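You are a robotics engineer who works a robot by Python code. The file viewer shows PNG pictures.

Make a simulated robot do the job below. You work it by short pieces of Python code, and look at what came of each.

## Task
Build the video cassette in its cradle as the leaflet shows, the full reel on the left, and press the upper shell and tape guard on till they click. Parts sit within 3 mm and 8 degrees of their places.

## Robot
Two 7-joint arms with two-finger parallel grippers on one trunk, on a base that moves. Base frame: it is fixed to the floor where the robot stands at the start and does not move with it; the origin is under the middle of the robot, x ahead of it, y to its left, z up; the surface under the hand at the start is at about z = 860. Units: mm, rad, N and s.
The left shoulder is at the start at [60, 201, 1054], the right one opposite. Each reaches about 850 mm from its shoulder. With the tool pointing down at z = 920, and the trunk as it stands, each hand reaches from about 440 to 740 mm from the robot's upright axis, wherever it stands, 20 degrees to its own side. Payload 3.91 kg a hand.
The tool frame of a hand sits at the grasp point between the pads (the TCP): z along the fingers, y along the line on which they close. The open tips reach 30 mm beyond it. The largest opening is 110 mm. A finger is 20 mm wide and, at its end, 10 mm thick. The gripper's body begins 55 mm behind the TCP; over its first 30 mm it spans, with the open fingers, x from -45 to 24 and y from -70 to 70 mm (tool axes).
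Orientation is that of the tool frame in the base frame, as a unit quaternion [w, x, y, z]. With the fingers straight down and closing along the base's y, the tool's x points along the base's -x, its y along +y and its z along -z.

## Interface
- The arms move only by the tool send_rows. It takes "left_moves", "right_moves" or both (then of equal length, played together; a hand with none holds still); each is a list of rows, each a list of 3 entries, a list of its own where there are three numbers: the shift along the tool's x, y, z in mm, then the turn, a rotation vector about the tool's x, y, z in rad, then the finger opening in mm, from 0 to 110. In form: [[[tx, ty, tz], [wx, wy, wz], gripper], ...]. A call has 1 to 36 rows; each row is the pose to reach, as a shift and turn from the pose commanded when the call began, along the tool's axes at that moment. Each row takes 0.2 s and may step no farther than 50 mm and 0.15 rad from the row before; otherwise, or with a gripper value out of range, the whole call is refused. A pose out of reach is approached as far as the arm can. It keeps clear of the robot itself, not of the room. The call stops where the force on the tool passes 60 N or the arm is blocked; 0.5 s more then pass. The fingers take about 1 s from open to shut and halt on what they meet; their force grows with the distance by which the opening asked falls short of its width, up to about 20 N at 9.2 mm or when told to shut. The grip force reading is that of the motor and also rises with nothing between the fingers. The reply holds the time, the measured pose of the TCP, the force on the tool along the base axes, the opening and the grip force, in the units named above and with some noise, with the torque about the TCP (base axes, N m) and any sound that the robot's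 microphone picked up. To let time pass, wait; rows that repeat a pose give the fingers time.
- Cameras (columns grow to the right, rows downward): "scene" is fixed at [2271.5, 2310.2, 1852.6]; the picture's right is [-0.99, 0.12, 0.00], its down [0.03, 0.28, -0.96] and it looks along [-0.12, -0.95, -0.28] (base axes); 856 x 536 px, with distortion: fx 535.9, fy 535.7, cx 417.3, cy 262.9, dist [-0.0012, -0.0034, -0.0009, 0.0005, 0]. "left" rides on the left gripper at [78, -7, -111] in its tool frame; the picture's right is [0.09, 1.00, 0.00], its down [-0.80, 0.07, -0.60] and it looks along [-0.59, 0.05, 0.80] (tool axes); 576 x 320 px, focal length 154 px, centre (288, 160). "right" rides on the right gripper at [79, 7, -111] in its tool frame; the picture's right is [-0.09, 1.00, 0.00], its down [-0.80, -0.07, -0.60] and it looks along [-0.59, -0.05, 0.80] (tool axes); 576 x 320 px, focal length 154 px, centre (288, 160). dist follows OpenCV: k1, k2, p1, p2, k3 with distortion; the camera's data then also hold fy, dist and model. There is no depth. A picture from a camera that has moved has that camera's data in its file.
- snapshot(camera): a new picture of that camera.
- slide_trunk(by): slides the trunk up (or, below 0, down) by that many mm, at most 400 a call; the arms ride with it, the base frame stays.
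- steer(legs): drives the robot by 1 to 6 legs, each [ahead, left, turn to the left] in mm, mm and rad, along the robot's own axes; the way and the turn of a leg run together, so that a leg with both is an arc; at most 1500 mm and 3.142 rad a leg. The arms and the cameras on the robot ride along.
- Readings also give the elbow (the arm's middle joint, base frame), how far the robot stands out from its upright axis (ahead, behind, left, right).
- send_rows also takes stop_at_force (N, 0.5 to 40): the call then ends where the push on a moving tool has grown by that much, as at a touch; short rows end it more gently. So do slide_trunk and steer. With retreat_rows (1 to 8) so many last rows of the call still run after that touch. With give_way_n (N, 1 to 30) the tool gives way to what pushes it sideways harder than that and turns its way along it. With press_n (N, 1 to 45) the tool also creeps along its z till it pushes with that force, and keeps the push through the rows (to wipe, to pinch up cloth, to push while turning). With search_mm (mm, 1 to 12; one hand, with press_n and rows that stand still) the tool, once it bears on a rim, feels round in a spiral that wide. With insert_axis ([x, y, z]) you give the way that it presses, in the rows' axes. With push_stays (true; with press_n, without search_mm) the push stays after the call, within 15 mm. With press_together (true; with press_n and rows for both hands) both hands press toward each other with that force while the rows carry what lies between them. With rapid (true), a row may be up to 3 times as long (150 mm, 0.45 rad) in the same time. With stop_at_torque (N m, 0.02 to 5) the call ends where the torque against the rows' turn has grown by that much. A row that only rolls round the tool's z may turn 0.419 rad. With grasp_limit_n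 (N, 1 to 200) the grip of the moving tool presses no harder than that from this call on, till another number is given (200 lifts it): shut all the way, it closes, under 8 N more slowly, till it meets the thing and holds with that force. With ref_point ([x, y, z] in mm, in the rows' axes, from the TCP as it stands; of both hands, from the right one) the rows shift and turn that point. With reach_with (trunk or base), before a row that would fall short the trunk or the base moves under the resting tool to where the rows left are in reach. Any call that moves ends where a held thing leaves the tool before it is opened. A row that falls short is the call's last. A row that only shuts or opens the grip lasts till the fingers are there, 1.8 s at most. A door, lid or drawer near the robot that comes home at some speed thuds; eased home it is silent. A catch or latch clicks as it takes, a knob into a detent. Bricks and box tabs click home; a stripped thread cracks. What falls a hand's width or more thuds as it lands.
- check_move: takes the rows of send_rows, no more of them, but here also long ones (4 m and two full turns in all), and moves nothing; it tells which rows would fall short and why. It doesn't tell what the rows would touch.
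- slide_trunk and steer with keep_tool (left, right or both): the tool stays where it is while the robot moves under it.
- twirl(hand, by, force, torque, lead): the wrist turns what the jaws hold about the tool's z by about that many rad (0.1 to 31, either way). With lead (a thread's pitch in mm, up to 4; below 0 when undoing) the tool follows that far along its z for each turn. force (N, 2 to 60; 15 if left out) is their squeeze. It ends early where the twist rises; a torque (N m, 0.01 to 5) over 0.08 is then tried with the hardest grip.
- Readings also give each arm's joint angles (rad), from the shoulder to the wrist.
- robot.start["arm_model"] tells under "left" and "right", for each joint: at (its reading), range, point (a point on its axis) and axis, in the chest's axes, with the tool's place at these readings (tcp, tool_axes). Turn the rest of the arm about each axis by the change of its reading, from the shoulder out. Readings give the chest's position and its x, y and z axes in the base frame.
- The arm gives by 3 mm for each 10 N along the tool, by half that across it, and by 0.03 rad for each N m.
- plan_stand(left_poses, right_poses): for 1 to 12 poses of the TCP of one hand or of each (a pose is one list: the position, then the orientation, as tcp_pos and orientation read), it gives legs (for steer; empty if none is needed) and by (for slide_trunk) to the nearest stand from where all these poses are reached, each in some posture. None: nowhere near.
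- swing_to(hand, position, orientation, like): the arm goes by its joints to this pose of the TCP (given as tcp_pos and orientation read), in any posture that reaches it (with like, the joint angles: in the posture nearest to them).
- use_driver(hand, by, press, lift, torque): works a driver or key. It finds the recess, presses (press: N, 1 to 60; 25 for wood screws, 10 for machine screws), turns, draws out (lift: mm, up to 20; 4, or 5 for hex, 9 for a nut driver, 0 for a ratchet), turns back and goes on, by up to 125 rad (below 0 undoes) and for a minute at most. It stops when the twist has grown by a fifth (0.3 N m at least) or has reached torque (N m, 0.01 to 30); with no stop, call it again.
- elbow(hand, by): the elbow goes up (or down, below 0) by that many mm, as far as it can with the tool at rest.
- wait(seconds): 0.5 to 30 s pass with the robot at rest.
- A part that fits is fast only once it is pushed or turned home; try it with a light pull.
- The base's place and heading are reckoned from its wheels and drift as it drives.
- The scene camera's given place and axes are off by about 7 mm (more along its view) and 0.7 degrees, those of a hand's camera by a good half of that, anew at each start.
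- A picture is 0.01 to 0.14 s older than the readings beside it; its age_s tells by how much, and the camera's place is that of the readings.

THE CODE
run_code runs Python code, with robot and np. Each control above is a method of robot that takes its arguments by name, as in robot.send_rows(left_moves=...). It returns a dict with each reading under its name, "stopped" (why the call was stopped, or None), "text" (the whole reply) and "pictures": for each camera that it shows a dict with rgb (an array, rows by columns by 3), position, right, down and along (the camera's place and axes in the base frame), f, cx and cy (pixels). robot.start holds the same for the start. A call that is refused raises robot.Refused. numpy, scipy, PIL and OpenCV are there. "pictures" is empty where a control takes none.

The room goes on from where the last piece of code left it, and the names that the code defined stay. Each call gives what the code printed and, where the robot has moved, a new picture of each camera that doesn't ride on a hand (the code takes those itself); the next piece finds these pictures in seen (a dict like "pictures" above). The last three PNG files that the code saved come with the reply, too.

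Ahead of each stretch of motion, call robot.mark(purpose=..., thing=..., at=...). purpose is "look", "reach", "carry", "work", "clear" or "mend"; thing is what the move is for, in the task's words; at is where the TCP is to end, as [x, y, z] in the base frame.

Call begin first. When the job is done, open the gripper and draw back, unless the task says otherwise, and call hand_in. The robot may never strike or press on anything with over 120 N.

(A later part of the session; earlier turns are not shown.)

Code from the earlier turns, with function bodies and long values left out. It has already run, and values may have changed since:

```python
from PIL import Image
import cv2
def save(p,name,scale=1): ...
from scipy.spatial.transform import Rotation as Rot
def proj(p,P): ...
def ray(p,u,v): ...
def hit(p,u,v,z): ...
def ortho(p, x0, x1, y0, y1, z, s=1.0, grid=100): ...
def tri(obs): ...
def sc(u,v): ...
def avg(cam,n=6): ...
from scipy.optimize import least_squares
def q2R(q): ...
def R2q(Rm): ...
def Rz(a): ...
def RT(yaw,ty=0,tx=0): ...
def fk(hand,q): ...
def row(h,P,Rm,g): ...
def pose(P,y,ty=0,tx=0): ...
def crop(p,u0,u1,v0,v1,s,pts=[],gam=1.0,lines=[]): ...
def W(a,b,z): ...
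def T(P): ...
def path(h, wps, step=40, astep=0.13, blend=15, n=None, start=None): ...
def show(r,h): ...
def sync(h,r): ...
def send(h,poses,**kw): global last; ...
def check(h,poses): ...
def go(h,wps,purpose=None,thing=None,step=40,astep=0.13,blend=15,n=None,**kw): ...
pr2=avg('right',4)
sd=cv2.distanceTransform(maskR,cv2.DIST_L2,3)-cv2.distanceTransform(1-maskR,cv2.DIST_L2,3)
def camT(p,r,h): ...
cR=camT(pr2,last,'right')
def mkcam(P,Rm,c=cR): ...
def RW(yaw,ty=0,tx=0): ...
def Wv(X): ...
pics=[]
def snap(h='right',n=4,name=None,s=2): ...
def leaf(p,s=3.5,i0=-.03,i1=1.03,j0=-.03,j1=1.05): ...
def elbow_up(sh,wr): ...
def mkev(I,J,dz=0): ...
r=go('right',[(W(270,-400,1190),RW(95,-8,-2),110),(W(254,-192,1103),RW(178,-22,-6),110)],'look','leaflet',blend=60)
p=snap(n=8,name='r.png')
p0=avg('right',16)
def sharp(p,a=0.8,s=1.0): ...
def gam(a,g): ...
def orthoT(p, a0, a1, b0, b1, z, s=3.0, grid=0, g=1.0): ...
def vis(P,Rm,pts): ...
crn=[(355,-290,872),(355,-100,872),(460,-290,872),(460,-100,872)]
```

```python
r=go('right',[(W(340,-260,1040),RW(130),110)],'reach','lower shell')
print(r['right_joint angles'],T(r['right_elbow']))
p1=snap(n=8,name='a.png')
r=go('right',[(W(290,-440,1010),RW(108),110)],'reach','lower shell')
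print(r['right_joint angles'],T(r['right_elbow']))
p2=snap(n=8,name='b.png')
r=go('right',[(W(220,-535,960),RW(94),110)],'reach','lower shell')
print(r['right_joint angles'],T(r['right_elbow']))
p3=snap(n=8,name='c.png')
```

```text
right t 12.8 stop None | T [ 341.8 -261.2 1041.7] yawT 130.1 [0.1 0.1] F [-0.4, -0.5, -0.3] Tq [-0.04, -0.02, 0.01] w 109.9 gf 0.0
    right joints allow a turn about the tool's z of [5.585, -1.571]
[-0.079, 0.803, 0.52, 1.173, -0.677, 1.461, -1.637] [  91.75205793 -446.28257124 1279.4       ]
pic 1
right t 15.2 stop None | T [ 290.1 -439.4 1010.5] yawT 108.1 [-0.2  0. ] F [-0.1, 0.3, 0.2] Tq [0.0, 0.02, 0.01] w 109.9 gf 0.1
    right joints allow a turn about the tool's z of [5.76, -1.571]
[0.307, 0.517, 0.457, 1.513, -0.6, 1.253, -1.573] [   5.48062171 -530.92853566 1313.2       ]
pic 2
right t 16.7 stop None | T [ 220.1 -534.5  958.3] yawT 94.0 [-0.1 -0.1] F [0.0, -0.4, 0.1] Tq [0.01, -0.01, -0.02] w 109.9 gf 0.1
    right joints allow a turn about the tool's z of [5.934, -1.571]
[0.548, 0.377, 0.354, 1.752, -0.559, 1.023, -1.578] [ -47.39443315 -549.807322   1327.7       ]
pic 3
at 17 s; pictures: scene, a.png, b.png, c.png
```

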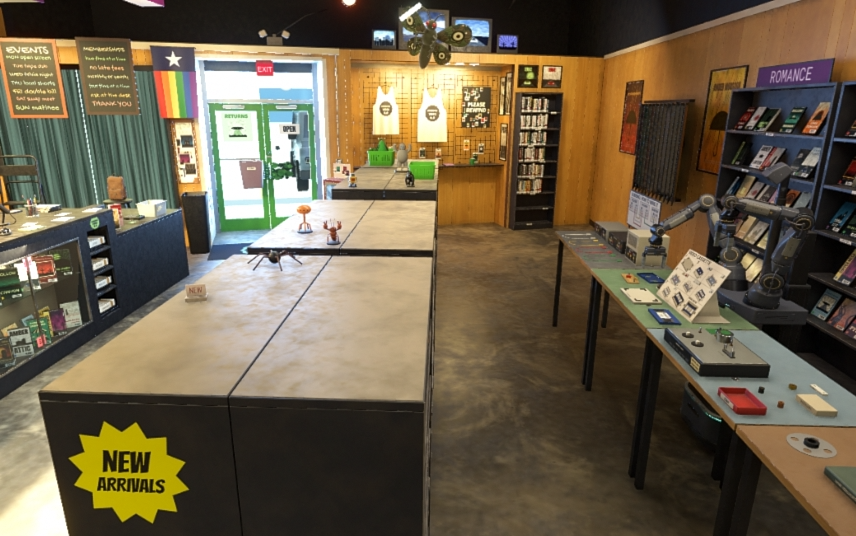

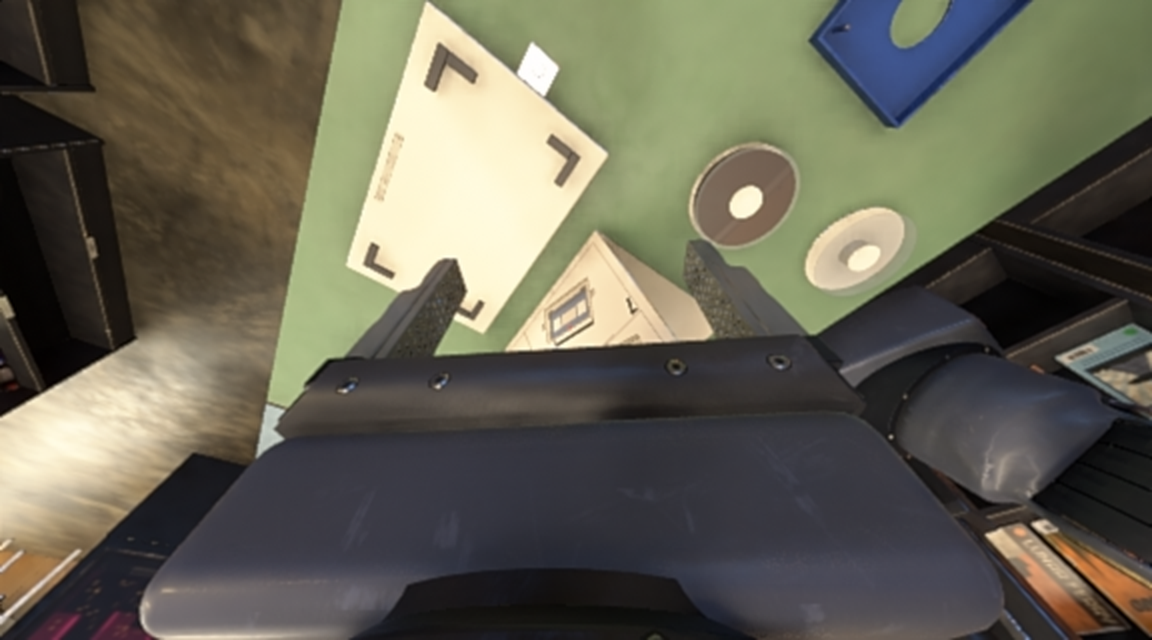

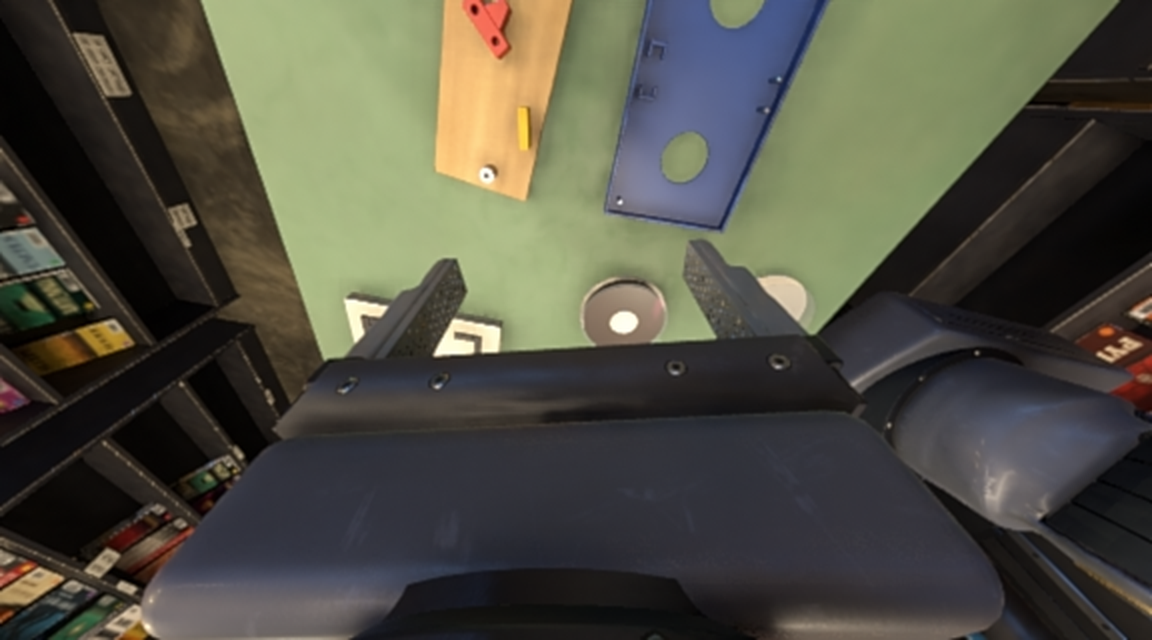

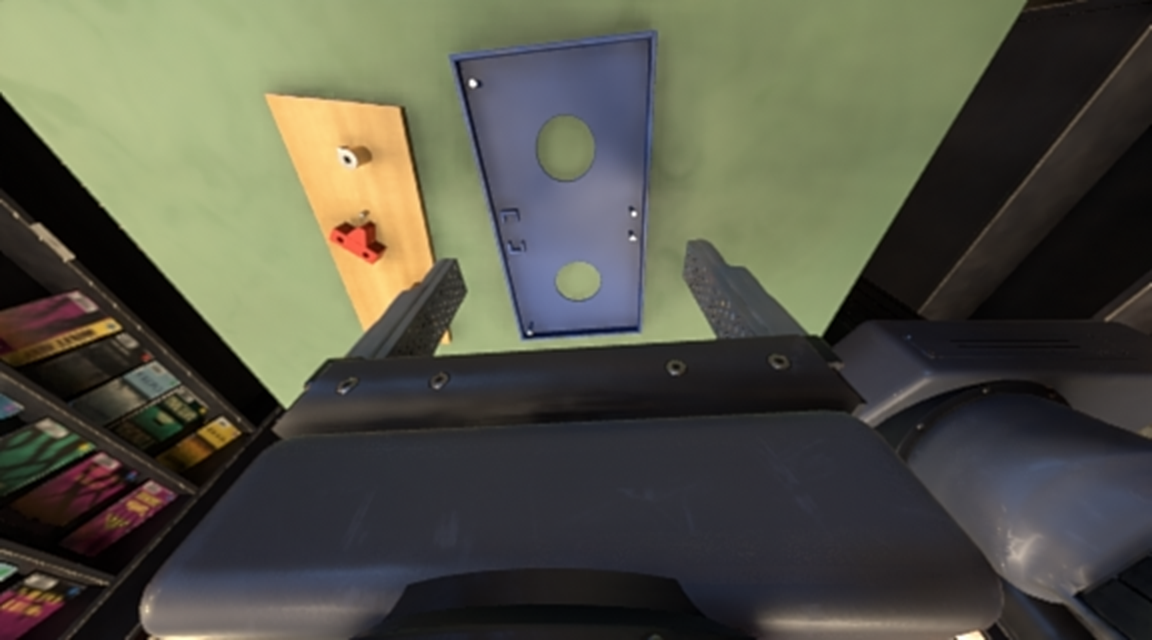

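```python
for p in (p1,p2,p3):
    print((p['R'].T@(p['position']-p['tcp'])).round(2),np.degrees(Rot.from_matrix(cR[1].T@p['R'].T@np.stack([p['right'],p['down'],p['along']],1)).as_rotvec()).round(3))
s_=robot.snapshot(camera='right');print(s_.keys(),s_['pictures']['right']['position'],p3['position'])
def cropg(p,u0,u1,v0,v1,s,g=1.0,step=10,**k):
    im=crop(p,u0,u1,v0,v1,s,gam=g,**k)
    for u in range((u0//step+1)*step,u1,step):
        cv2.line(im,(int((u-u0)*s),0),(int((u-u0)*s),6),(255,0,0),1);cv2.putText(im,str(u),(int((u-u0)*s)-12,18),0,0.4,(255,0,0),1)
    for v in range((v0//step+1)*step,v1,step):
        cv2.line(im,(0,int((v-v0)*s)),(6,int((v-v0)*s)),(255,0,0),1);cv2.putText(im,str(v),(8,int((v-v0)*s)+4),0,0.4,(255,0,0),1)
    return im
def sv(im,n): Image.fromarray(im).save(n)
sv(cropg(p3,200,380,5,185,7,.8),'a.png')
sv(cropg(p2,205,425,0,180,7,.8),'b.png')
sv(cropg(p1,165,325,0,180,7,1.3),'c.png')
```

```text
[  78.62    7.87 -110.63] [ 0.156  0.114 -0.171]
[  79.17    6.57 -110.9 ] [ 0.047 -0.103  0.05 ]
[  80.25    5.94 -113.3 ] [ 0.141  0.04  -0.129]
dict_keys(['stopped', 'text', 'taken', 'pictures']) [ 440.1 -699.  1071.7] [ 440.1 -699.  1071.7]
at 17 s; pictures: a.png, b.png, c.png
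```

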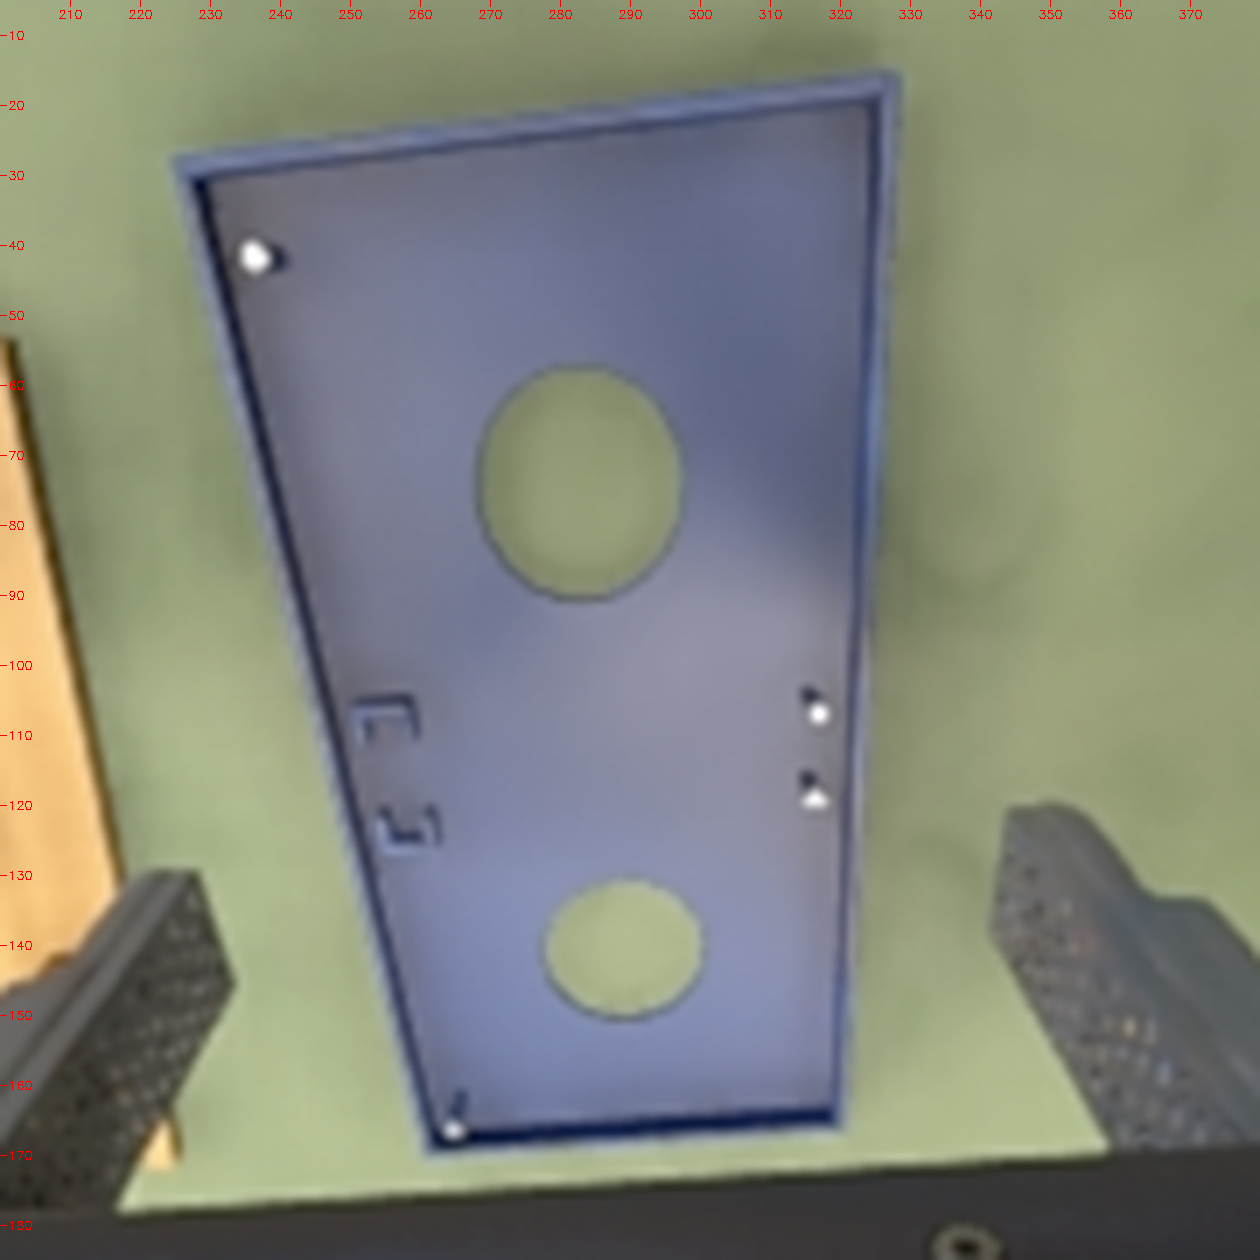

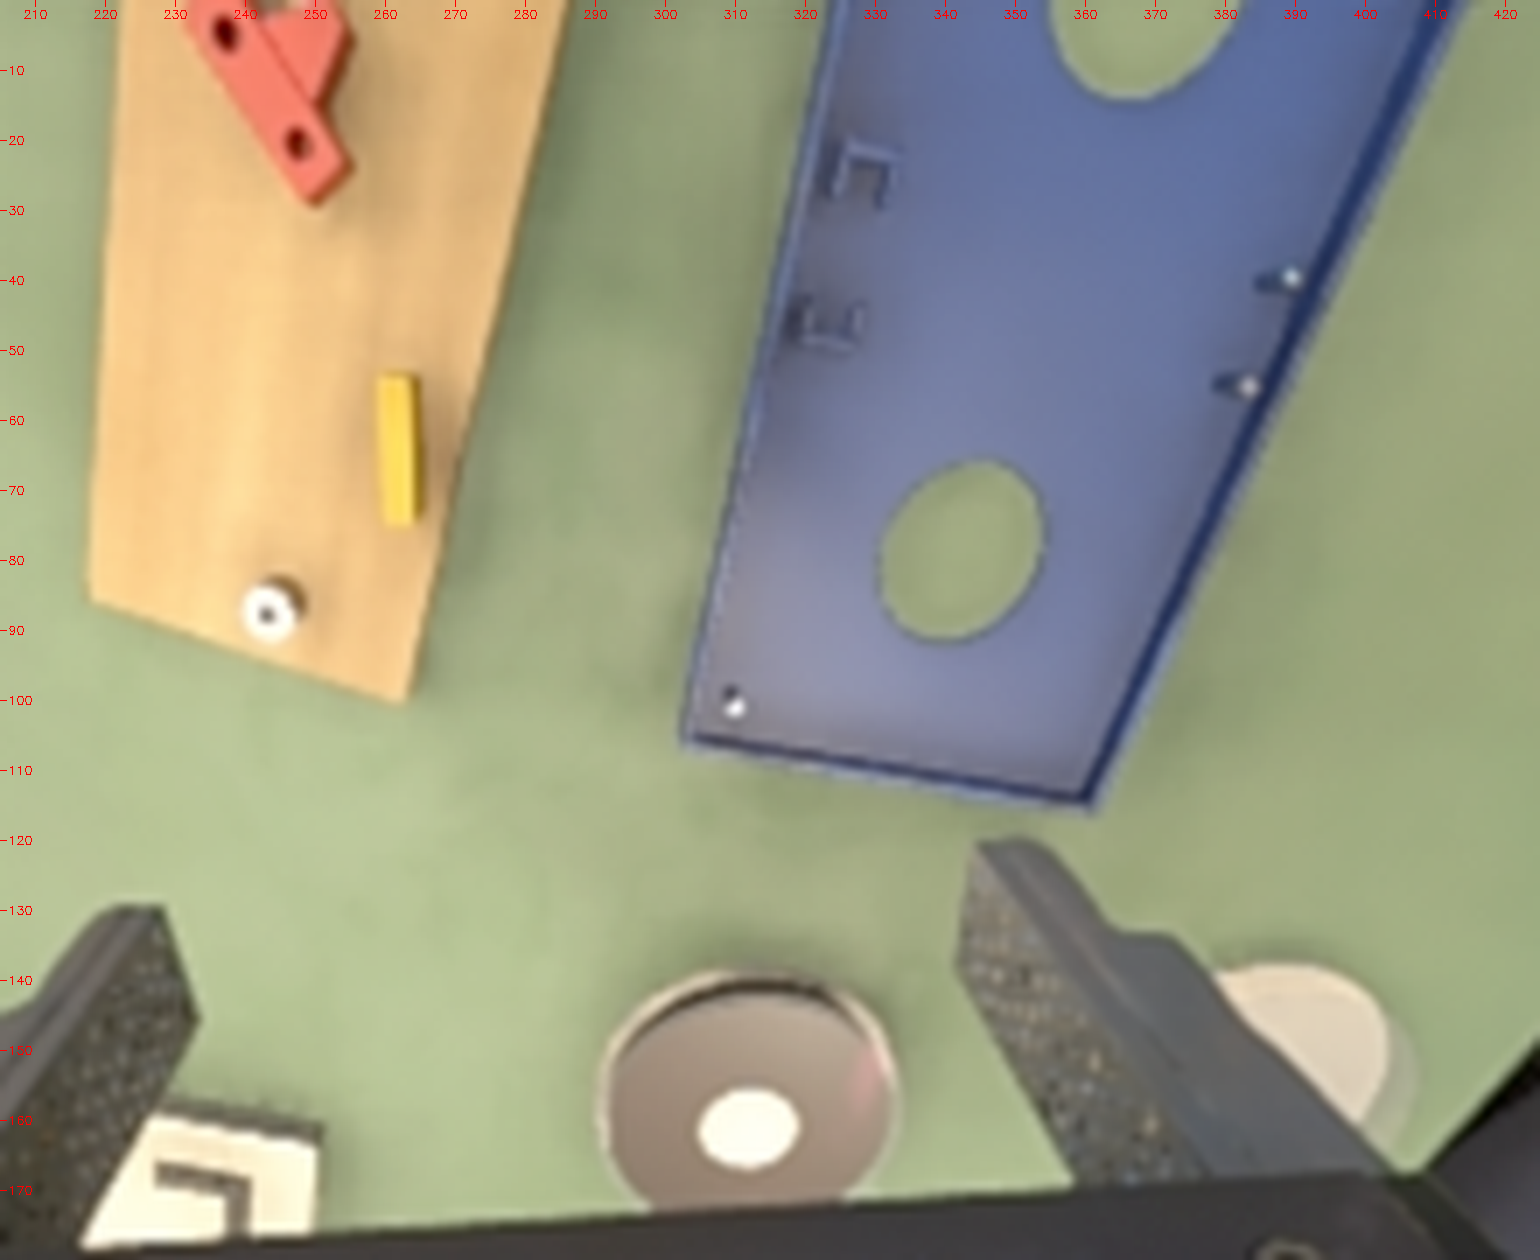

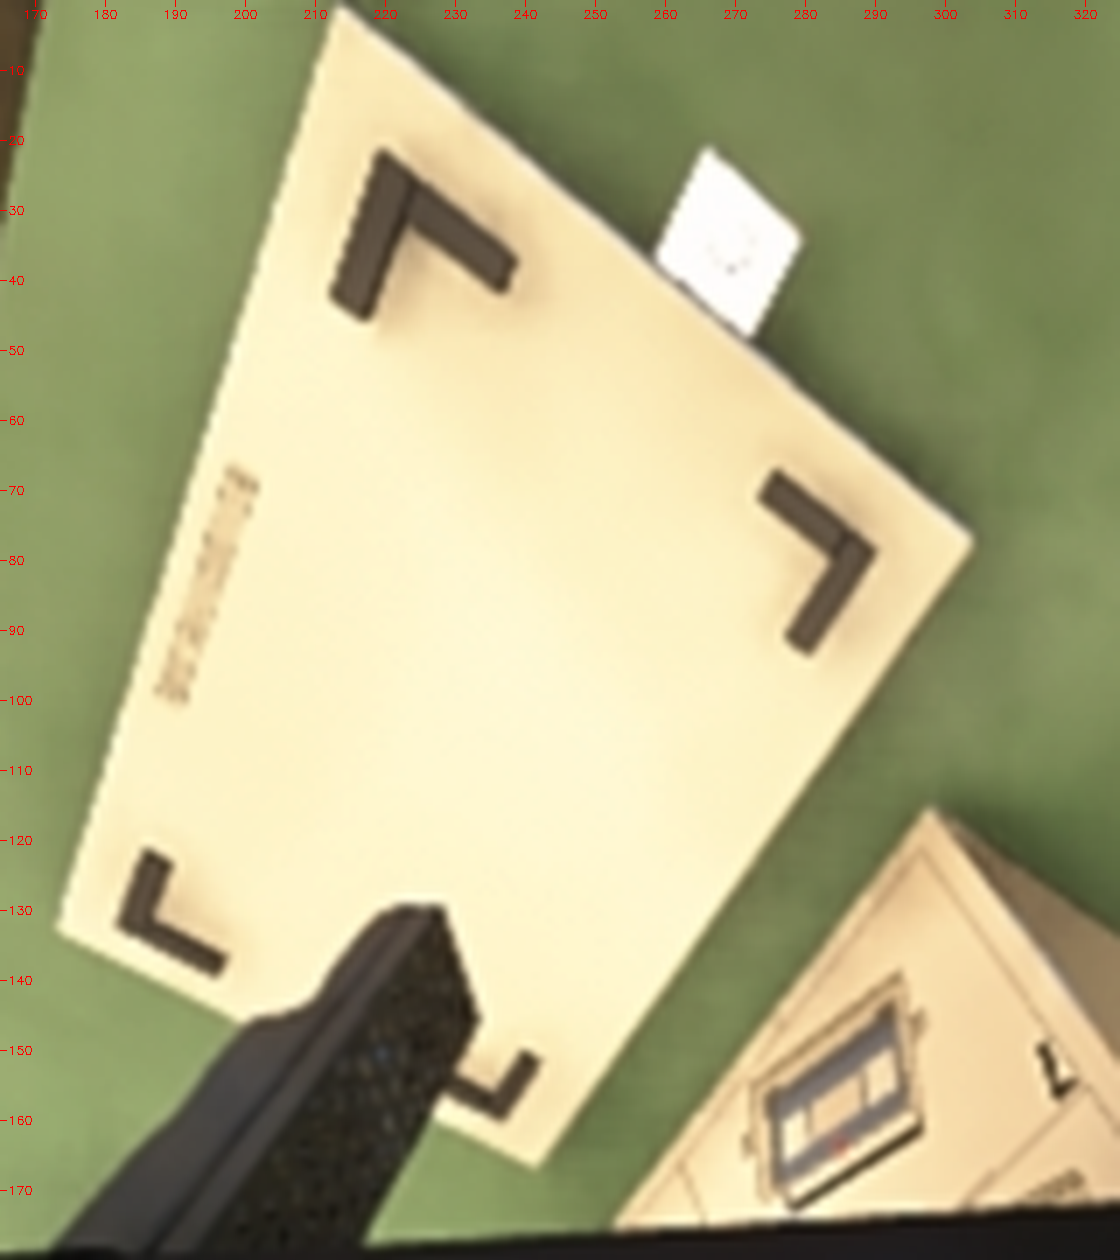

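```python
A_=[p['R'].T@np.stack([p['right'],p['down'],p['along']],1) for p in pics]+[cR[1]]
Rn=Rot.from_matrix(A_).mean().as_matrix();tn=np.array([78.7,6.9,-111.])
cN=(tn,Rn);print(Rn)
c=mkcam(np.zeros(3),np.eye(3),cN)
print(proj(c,[[10,-55,30],[-10,-55,30],[10,55,30],[-10,55,30]]))
p0=pics[0]
sv(cropg(p1,335,525,0,160,7,.8),'a.png')
sv(cropg(p0,320,530,0,125,7,.8),'b.png')
sv(cropg(pr2,275,465,45,190,7,.8),'c.png')
```

```text
[[-8.85375756e-02 -8.00785770e-01 -5.92370871e-01]
 [ 9.96072772e-01 -7.09640805e-02 -5.29446062e-02]
 [ 3.60233068e-04 -5.94732083e-01  8.03923890e-01]]
[[233.4739182  135.98869739]
 [238.90959538 152.29677447]
 [343.11369756 127.10518702]
 [340.79123637 144.63899695]]
at 17 s; pictures: a.png, b.png, c.png
```

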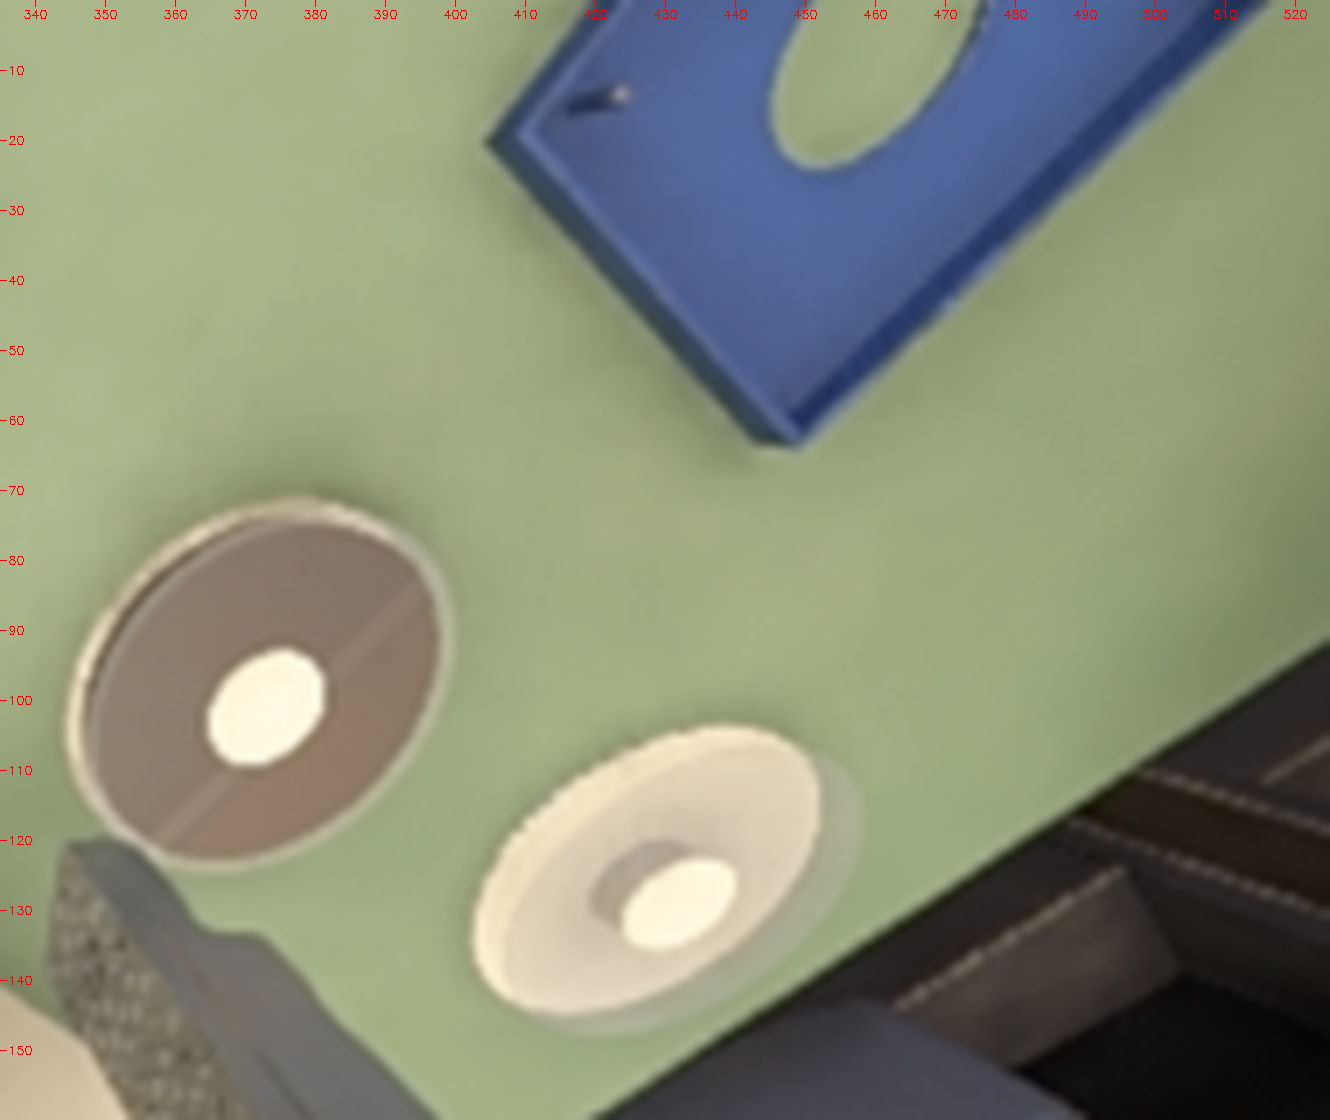

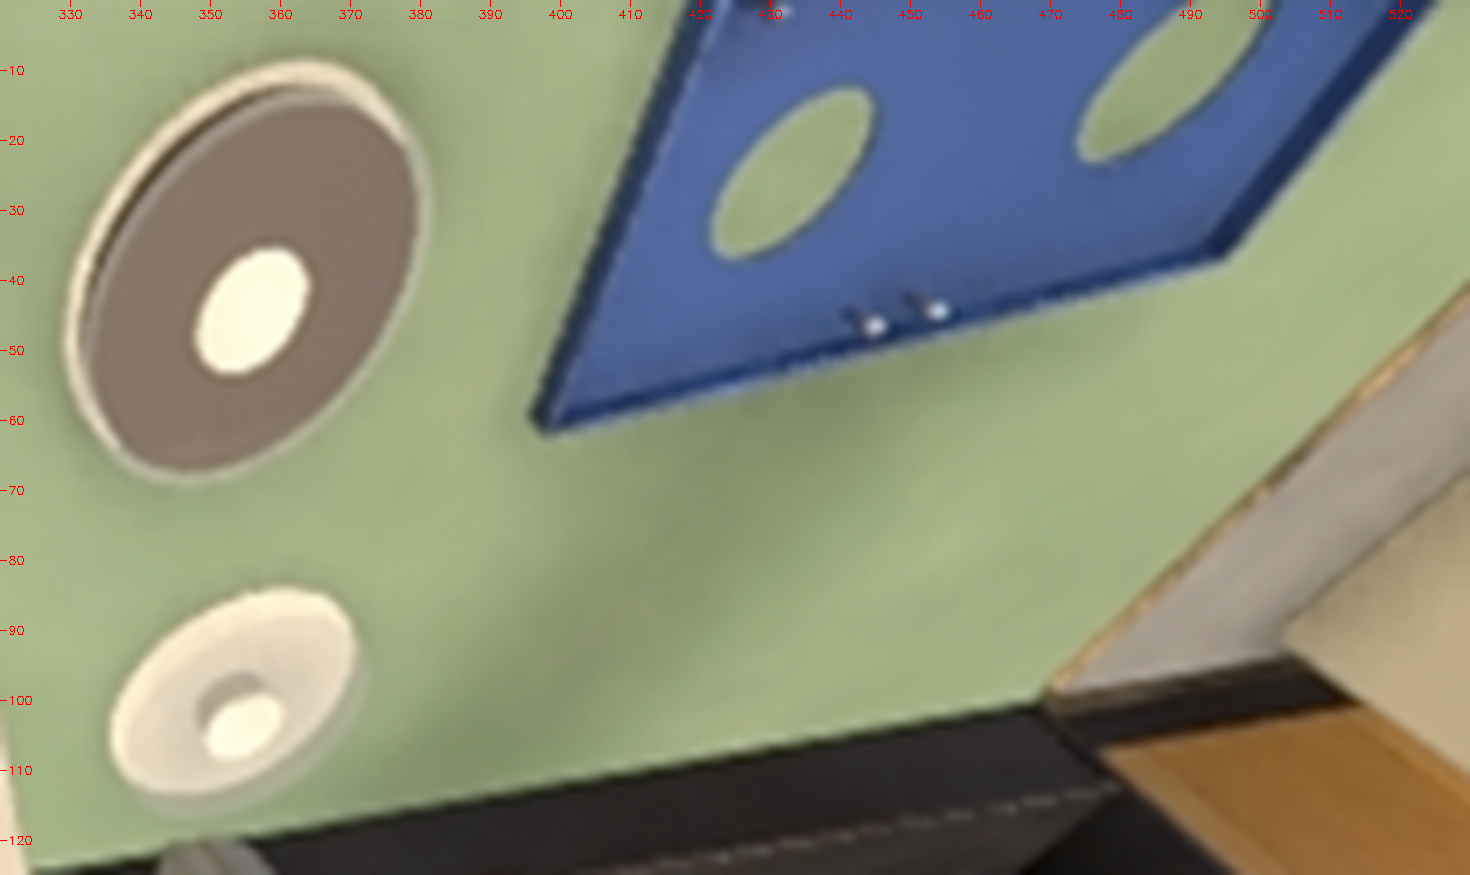

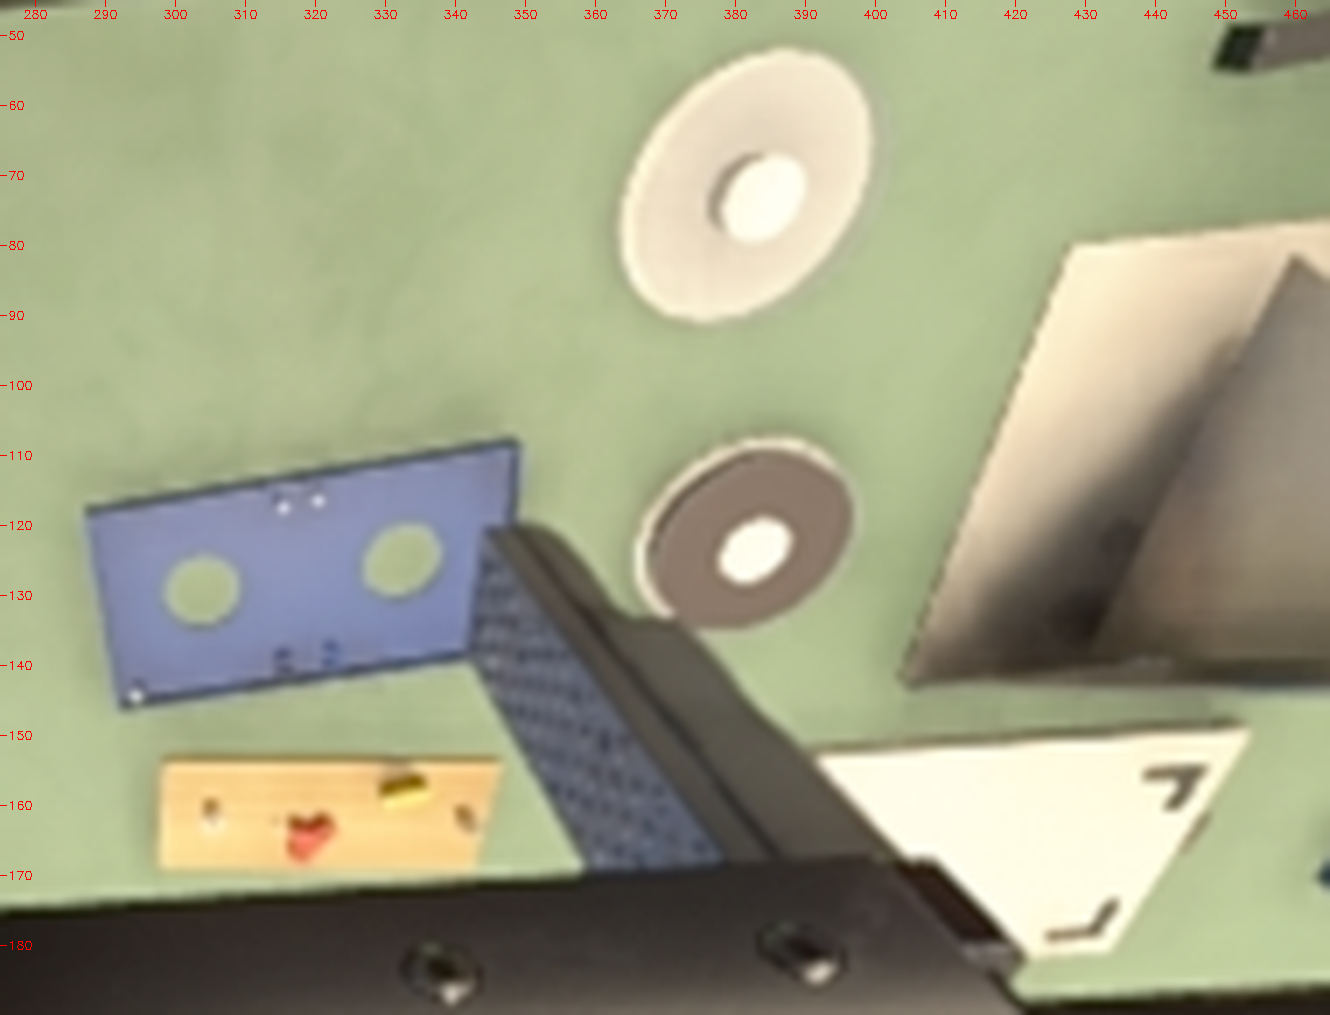

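```python
pr2.update(tcp=np.array([295.7,-676.5,1207.1]),R=q2R([-0.001,0.088,0.996,0.001]),hand='right');pr2['cmd']=[pr2['tcp'],pr2['R'],110]
def fused(p,wc=1.0):
    Rc=np.stack([p['right'],p['down'],p['along']],1)@Rn.T
    Rm=Rot.from_matrix([Rc,p['R'],p['cmd'][1]]).mean([1,.8,wc]).as_matrix()
    P=(p['position']-Rm@tn+p['tcp']+wc*p['cmd'][0])/(2+wc)
    return P,Rm
V={'r2':pr2,0:p0,1:p1,2:p2,3:p3}
OB=[]
def add(v,u0,v0,s,**k):
    for n,(x,y) in k.items(): OB.append((v,n,np.array([u0+x/s,v0+y/s])))
add(3,200,5,7,Sfm=(171,157),Snm=(901,70),Snp=(847,1130),Sfp=(424,1160),Rm=(255,257),Rp=(455,1129),Lm=(819,713),Lp=(815,798),Hm=(580,484),Hp=(623,950),Tnp=(178,1172))
add(2,205,0,7,Sfp=(679,746),Snp=(1100,814),Rp=(735,707),Lm=(1291,277),Lp=(1249,386),Hp=(961,552),F=(749,1128),Tnp=(407,705),Tfp=(87,600),Cnm=(320,1143))
add(1,335,0,7,Sfp=(514,135),Snp=(801,450),Rp=(620,95),F=(267,707),E=(680,904))
add(1,165,0,7,Cnm=(975,541),Cfp=(55,930),Cnp=(537,1169))
add(0,320,0,7,Snp=(548,437),Snm=(1227,263),Lp=(876,326),Lm=(938,311),Hp=(792,173),F=(253,311),E=(245,726),Rp=(784,11))
add('r2',275,45,7,Snm=(84,511),Sfm=(119,713),Rm=(137,695),Lm=(283,508),Lp=(319,501),Hm=(202,591),Hp=(402,560),F=(756,551),E=(764,197),Cnp=(1251,730),Cfp=(1110,952),Tnp=(503,763),Tfp=(476,872))
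RAD={'Hm':17,'Hp':17,'F':14,'E':14}
circ=np.stack([np.cos(np.linspace(0,2*np.pi,72,endpoint=False)),np.sin(np.linspace(0,2*np.pi,72,endpoint=False)),np.zeros(72)],1)
FING=np.array([[228.3,129.3],[233.6,145.5],[344,120.3],[341,137.8]])
def BA(usef=0,freef=False):
    names=sorted({o[1] for o in OB});vs=list(V)
    X0=[tri([(V[v],*uv) for v,n_,uv in OB if n_==n])[0] for n in names]
    FP={v:fused(V[v],0 if v=='r2' else .7) for v in vs}
    def unpack(x):
        c=(tn+x[:3],Rn@Rot.from_rotvec(np.radians(x[3:6])).as_matrix())
        d=x[7:7+6*len(vs)].reshape(-1,6)
        cams={v:dict(mkcam(FP[v][0]+d[i,:3],Rot.from_rotvec(np.radians(d[i,3:])).as_matrix()@FP[v][1],c),f=154.5+x[6]) for i,v in enumerate(vs)}
        return c,d,cams,dict(zip(names,x[7+6*len(vs):].reshape(-1,3)))
    def f(x):
        c,d,cams,X=unpack(x);r=[]
        for v,n,uv in OB:
            if n in RAD: q=proj(cams[v],X[n]+RAD[n]*circ);q=(q.min(0)+q.max(0))/2
            else: q=proj(cams[v],X[n])
            r.append((q-uv)/.25)
        r+=[x[:3]/4,x[3:6]/.4,[x[6]/(2 if freef else .01)],(d/[.5,.5,.5,.08,.08,.08]).ravel()]
        if usef: r.append((proj(dict(mkcam(np.zeros(3),np.eye(3),c),f=154.5+x[6]),[[10,-55,30],[-10,-55,30],[10,55,30],[-10,55,30]])-FING).ravel()*usef)
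        return np.concatenate(r)
    s=least_squares(f,np.r_[np.zeros(7+6*len(vs)),np.ravel(X0)],loss='soft_l1',f_scale=2)
    c,d,cams,X=unpack(s.x);sig=np.sqrt(np.diag(np.linalg.inv(s.jac.T@s.jac)))
    print('mount',s.x[:7].round(2),'+-',sig[:7].round(2),'cost',s.cost,'rms px',(s.fun[:2*len(OB)]*.25).std());print(d.round(2))
    print('fing',(proj(dict(mkcam(np.zeros(3),np.eye(3),c),f=154.5+s.x[6]),[[10,-55,30],[-10,-55,30],[10,55,30],[-10,55,30]])-FING).round(1).tolist())
    return c,cams,X
c,cams,X=BA(0,True)
c,cams,X=BA(0)
c,cams,X=BA(2)
for n in X: print(n,T(X[n]).round(1))
```

```text
mount [-6.46  1.06  0.04 -0.29  0.15 -0.5   0.77] +- [1.43 1.18 2.3  0.16 0.18 0.17 0.61] cost 17.211752988046275 rms px 0.1317316130786283
[[ 0.12 -0.05  0.36  0.02 -0.04 -0.  ]
 [-0.06  0.15 -0.29  0.06 -0.   -0.03]
 [-0.1  -0.36  0.14 -0.05  0.01  0.04]
 [ 0.16  0.16 -0.   -0.   -0.02 -0.  ]
 [-0.12  0.08 -0.19  0.01  0.01 -0.01]]
fing [[1.7, -0.5], [2.1, 0.5], [-0.9, 0.1], [-0.5, 1.1]]
mount [-7.21  1.58  0.93 -0.28  0.05 -0.52  0.  ] +- [1.3  1.11 2.2  0.16 0.16 0.17 0.01] cost 18.019159902030587 rms px 0.1334070288653999
[[ 0.2  -0.02  0.24  0.02 -0.04 -0.02]
 [-0.09  0.23 -0.25  0.07  0.01 -0.04]
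 [-0.09 -0.35  0.2  -0.06  0.01  0.03]
 [ 0.16  0.15  0.05 -0.01 -0.02  0.01]
 [-0.18 -0.03 -0.24 -0.    0.02 -0.  ]]
fing [[1.2, -0.6], [1.7, 0.5], [-1.1, 0.0], [-0.6, 1.1]]
mount [-8.72  1.5   2.91 -0.16  0.15 -0.62  0.  ] +- [0.55 0.45 0.64 0.13 0.11 0.12 0.01] cost 24.329701838039135 rms px 0.13150308531419655
[[ 0.2   0.1   0.17  0.03 -0.03 -0.01]
 [ 0.1   0.32 -0.43  0.1  -0.01 -0.04]
 [-0.27 -0.33  0.29 -0.05  0.02  0.03]
 [ 0.06  0.08  0.05 -0.   -0.01  0.01]
 [-0.1  -0.18 -0.1  -0.    0.01  0.  ]]
fing [[-0.0, -0.9], [0.6, 0.5], [-0.5, -0.2], [-0.1, 1.1]]
Cfp [485.  -71.3 870.5]
Cnm [ 334.5 -301.1  868.6]
Cnp [335.3 -72.4 870.7]
E [  80.7 -375.6  876. ]
F [ 216.8 -341.8  877. ]
Hm [ 224.3 -577.4  859.7]
Hp [ 216.9 -487.2  859.2]
Lm [ 182.5 -543.5  871.7]
Lp [ 181.1 -527.5  871.9]
Rm [ 270.6 -609.1  869.3]
Rp [ 256.4 -449.4  874.1]
Sfm [ 280.1 -620.2  869.2]
Sfp [ 265.3 -436.7  869.7]
Snm [ 179.1 -628.4  868.1]
Snp [ 164.8 -445.5  870. ]
Tfp [ 396.1 -436.5  869.2]
Tnp [ 327.2 -430.4  867. ]
at 17 s; pictures: none, as the robot has not moved
```

```python
cC=c
def cal(p,wc=.7):
    P,Rm=fused(p,wc);q=dict(p);q.update(mkcam(P,Rm,cC));q['P']=P;q['Rf']=Rm;return q
Q={v:dict(V[v],**cams[v]) for v in V}
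sv(orthoT(Q[1],320,500,-330,-50,872,5,20,1.2),'a.png')
sv(orthoT(Q['r2'],320,500,-330,-50,872,5,20,1.2),'b.png')
sv(orthoT(Q[3],150,400,-650,-420,869.3,5,20,.9),'c.png')
```

```text
at 17 s; pictures: a.png, b.png, c.png
```

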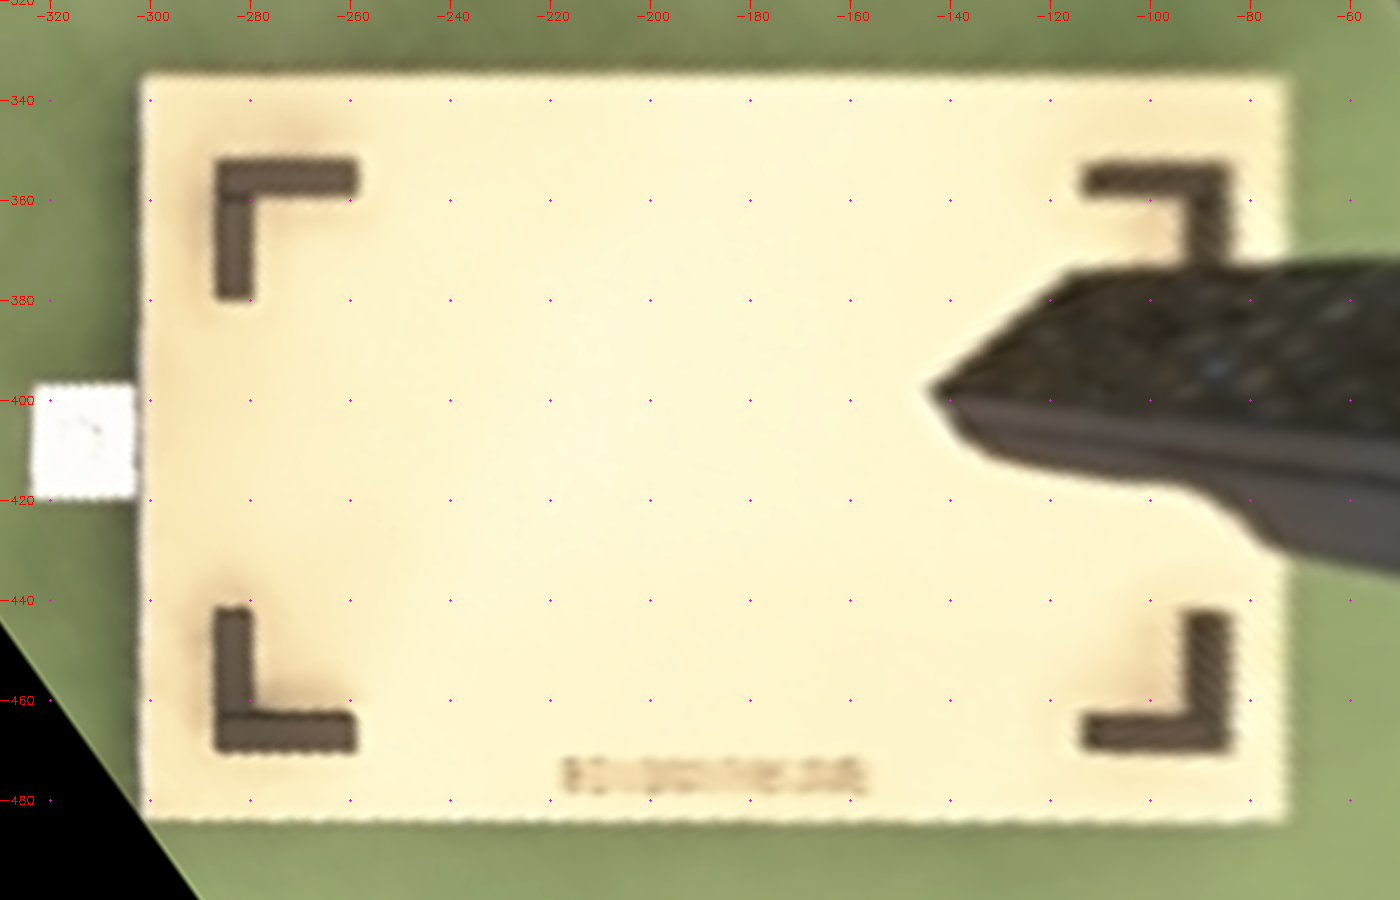

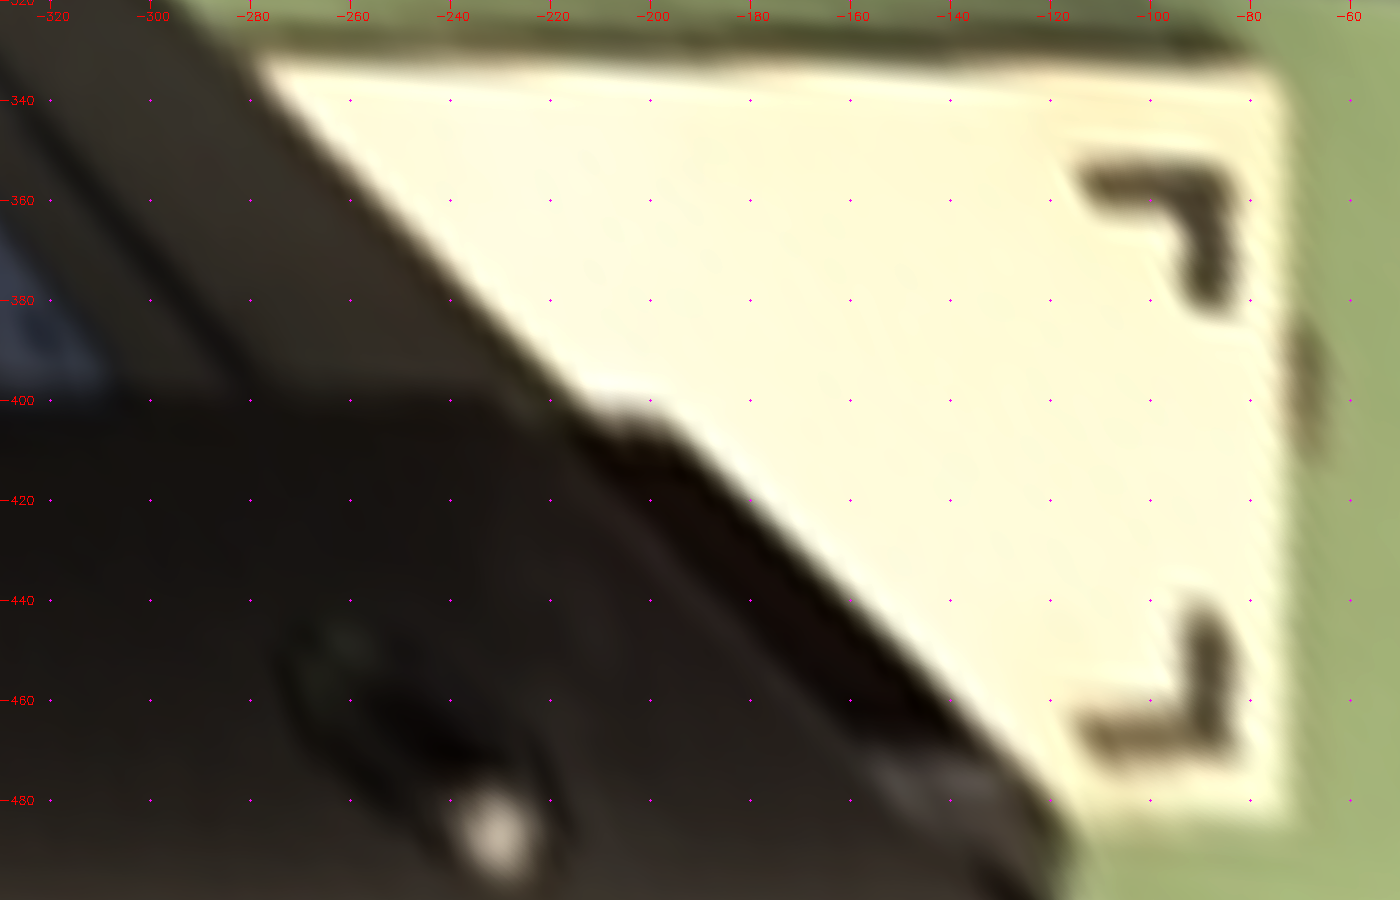

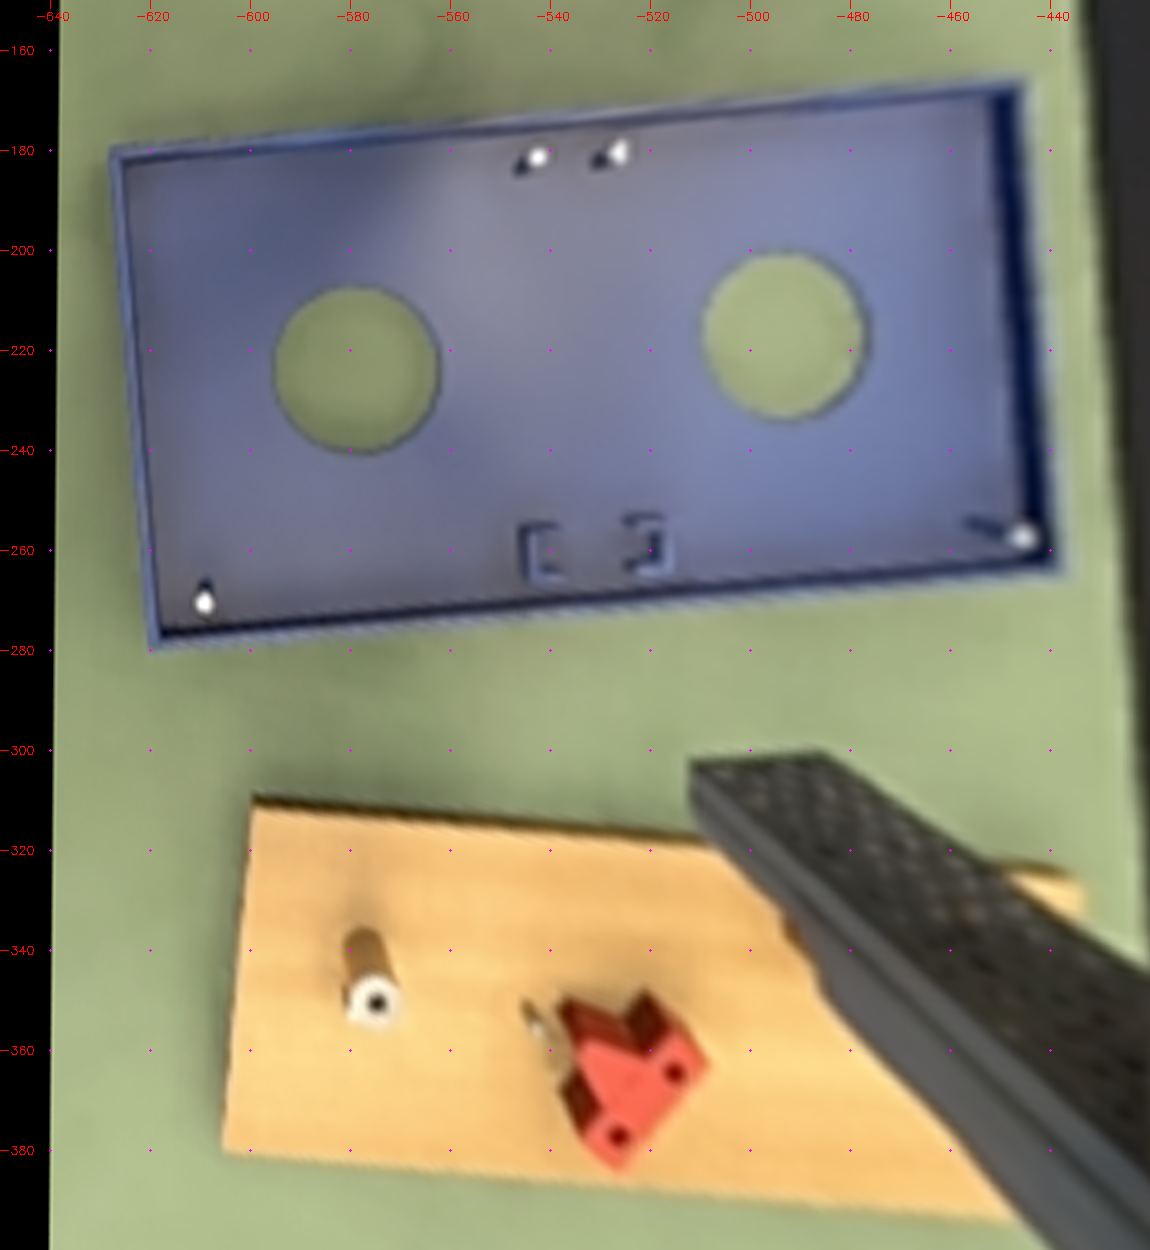

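```python
d=ray(Q[1],335+485/7,143/7);o=Q[1]['position'];t=(X['Sfp'][:2]-o[:2])@d[:2]/(d[:2]@d[:2]);print('table z',o[2]+t*d[2])
r=go('right',[(W(222.3,-532.7,920),RW(94.5),110),(W(222.3,-532.7,891),None,110)],'reach','lower shell',step=18,blend=5)
p4=snap(n=6);q=cal(p4)
sv(cropg(p4,180,400,0,190,6,.8,pts=[X[k] for k in('Sfm','Sfp','Snm','Snp','Rm','Lm','Lp','Hm')]),'a.png')
```

```text
table z 860.6020539959725
right t 18.2 stop None | T [ 222.4 -532.5  890.6] yawT 94.4 [ 0.1 -0.1] F [-0.4, 0.7, -0.7] Tq [-0.01, 0.0, 0.05] w 109.9 gf 0.1
    right joints allow a turn about the tool's z of [5.934, -1.745]
pic 4
at 18 s; pictures: scene, a.png
```

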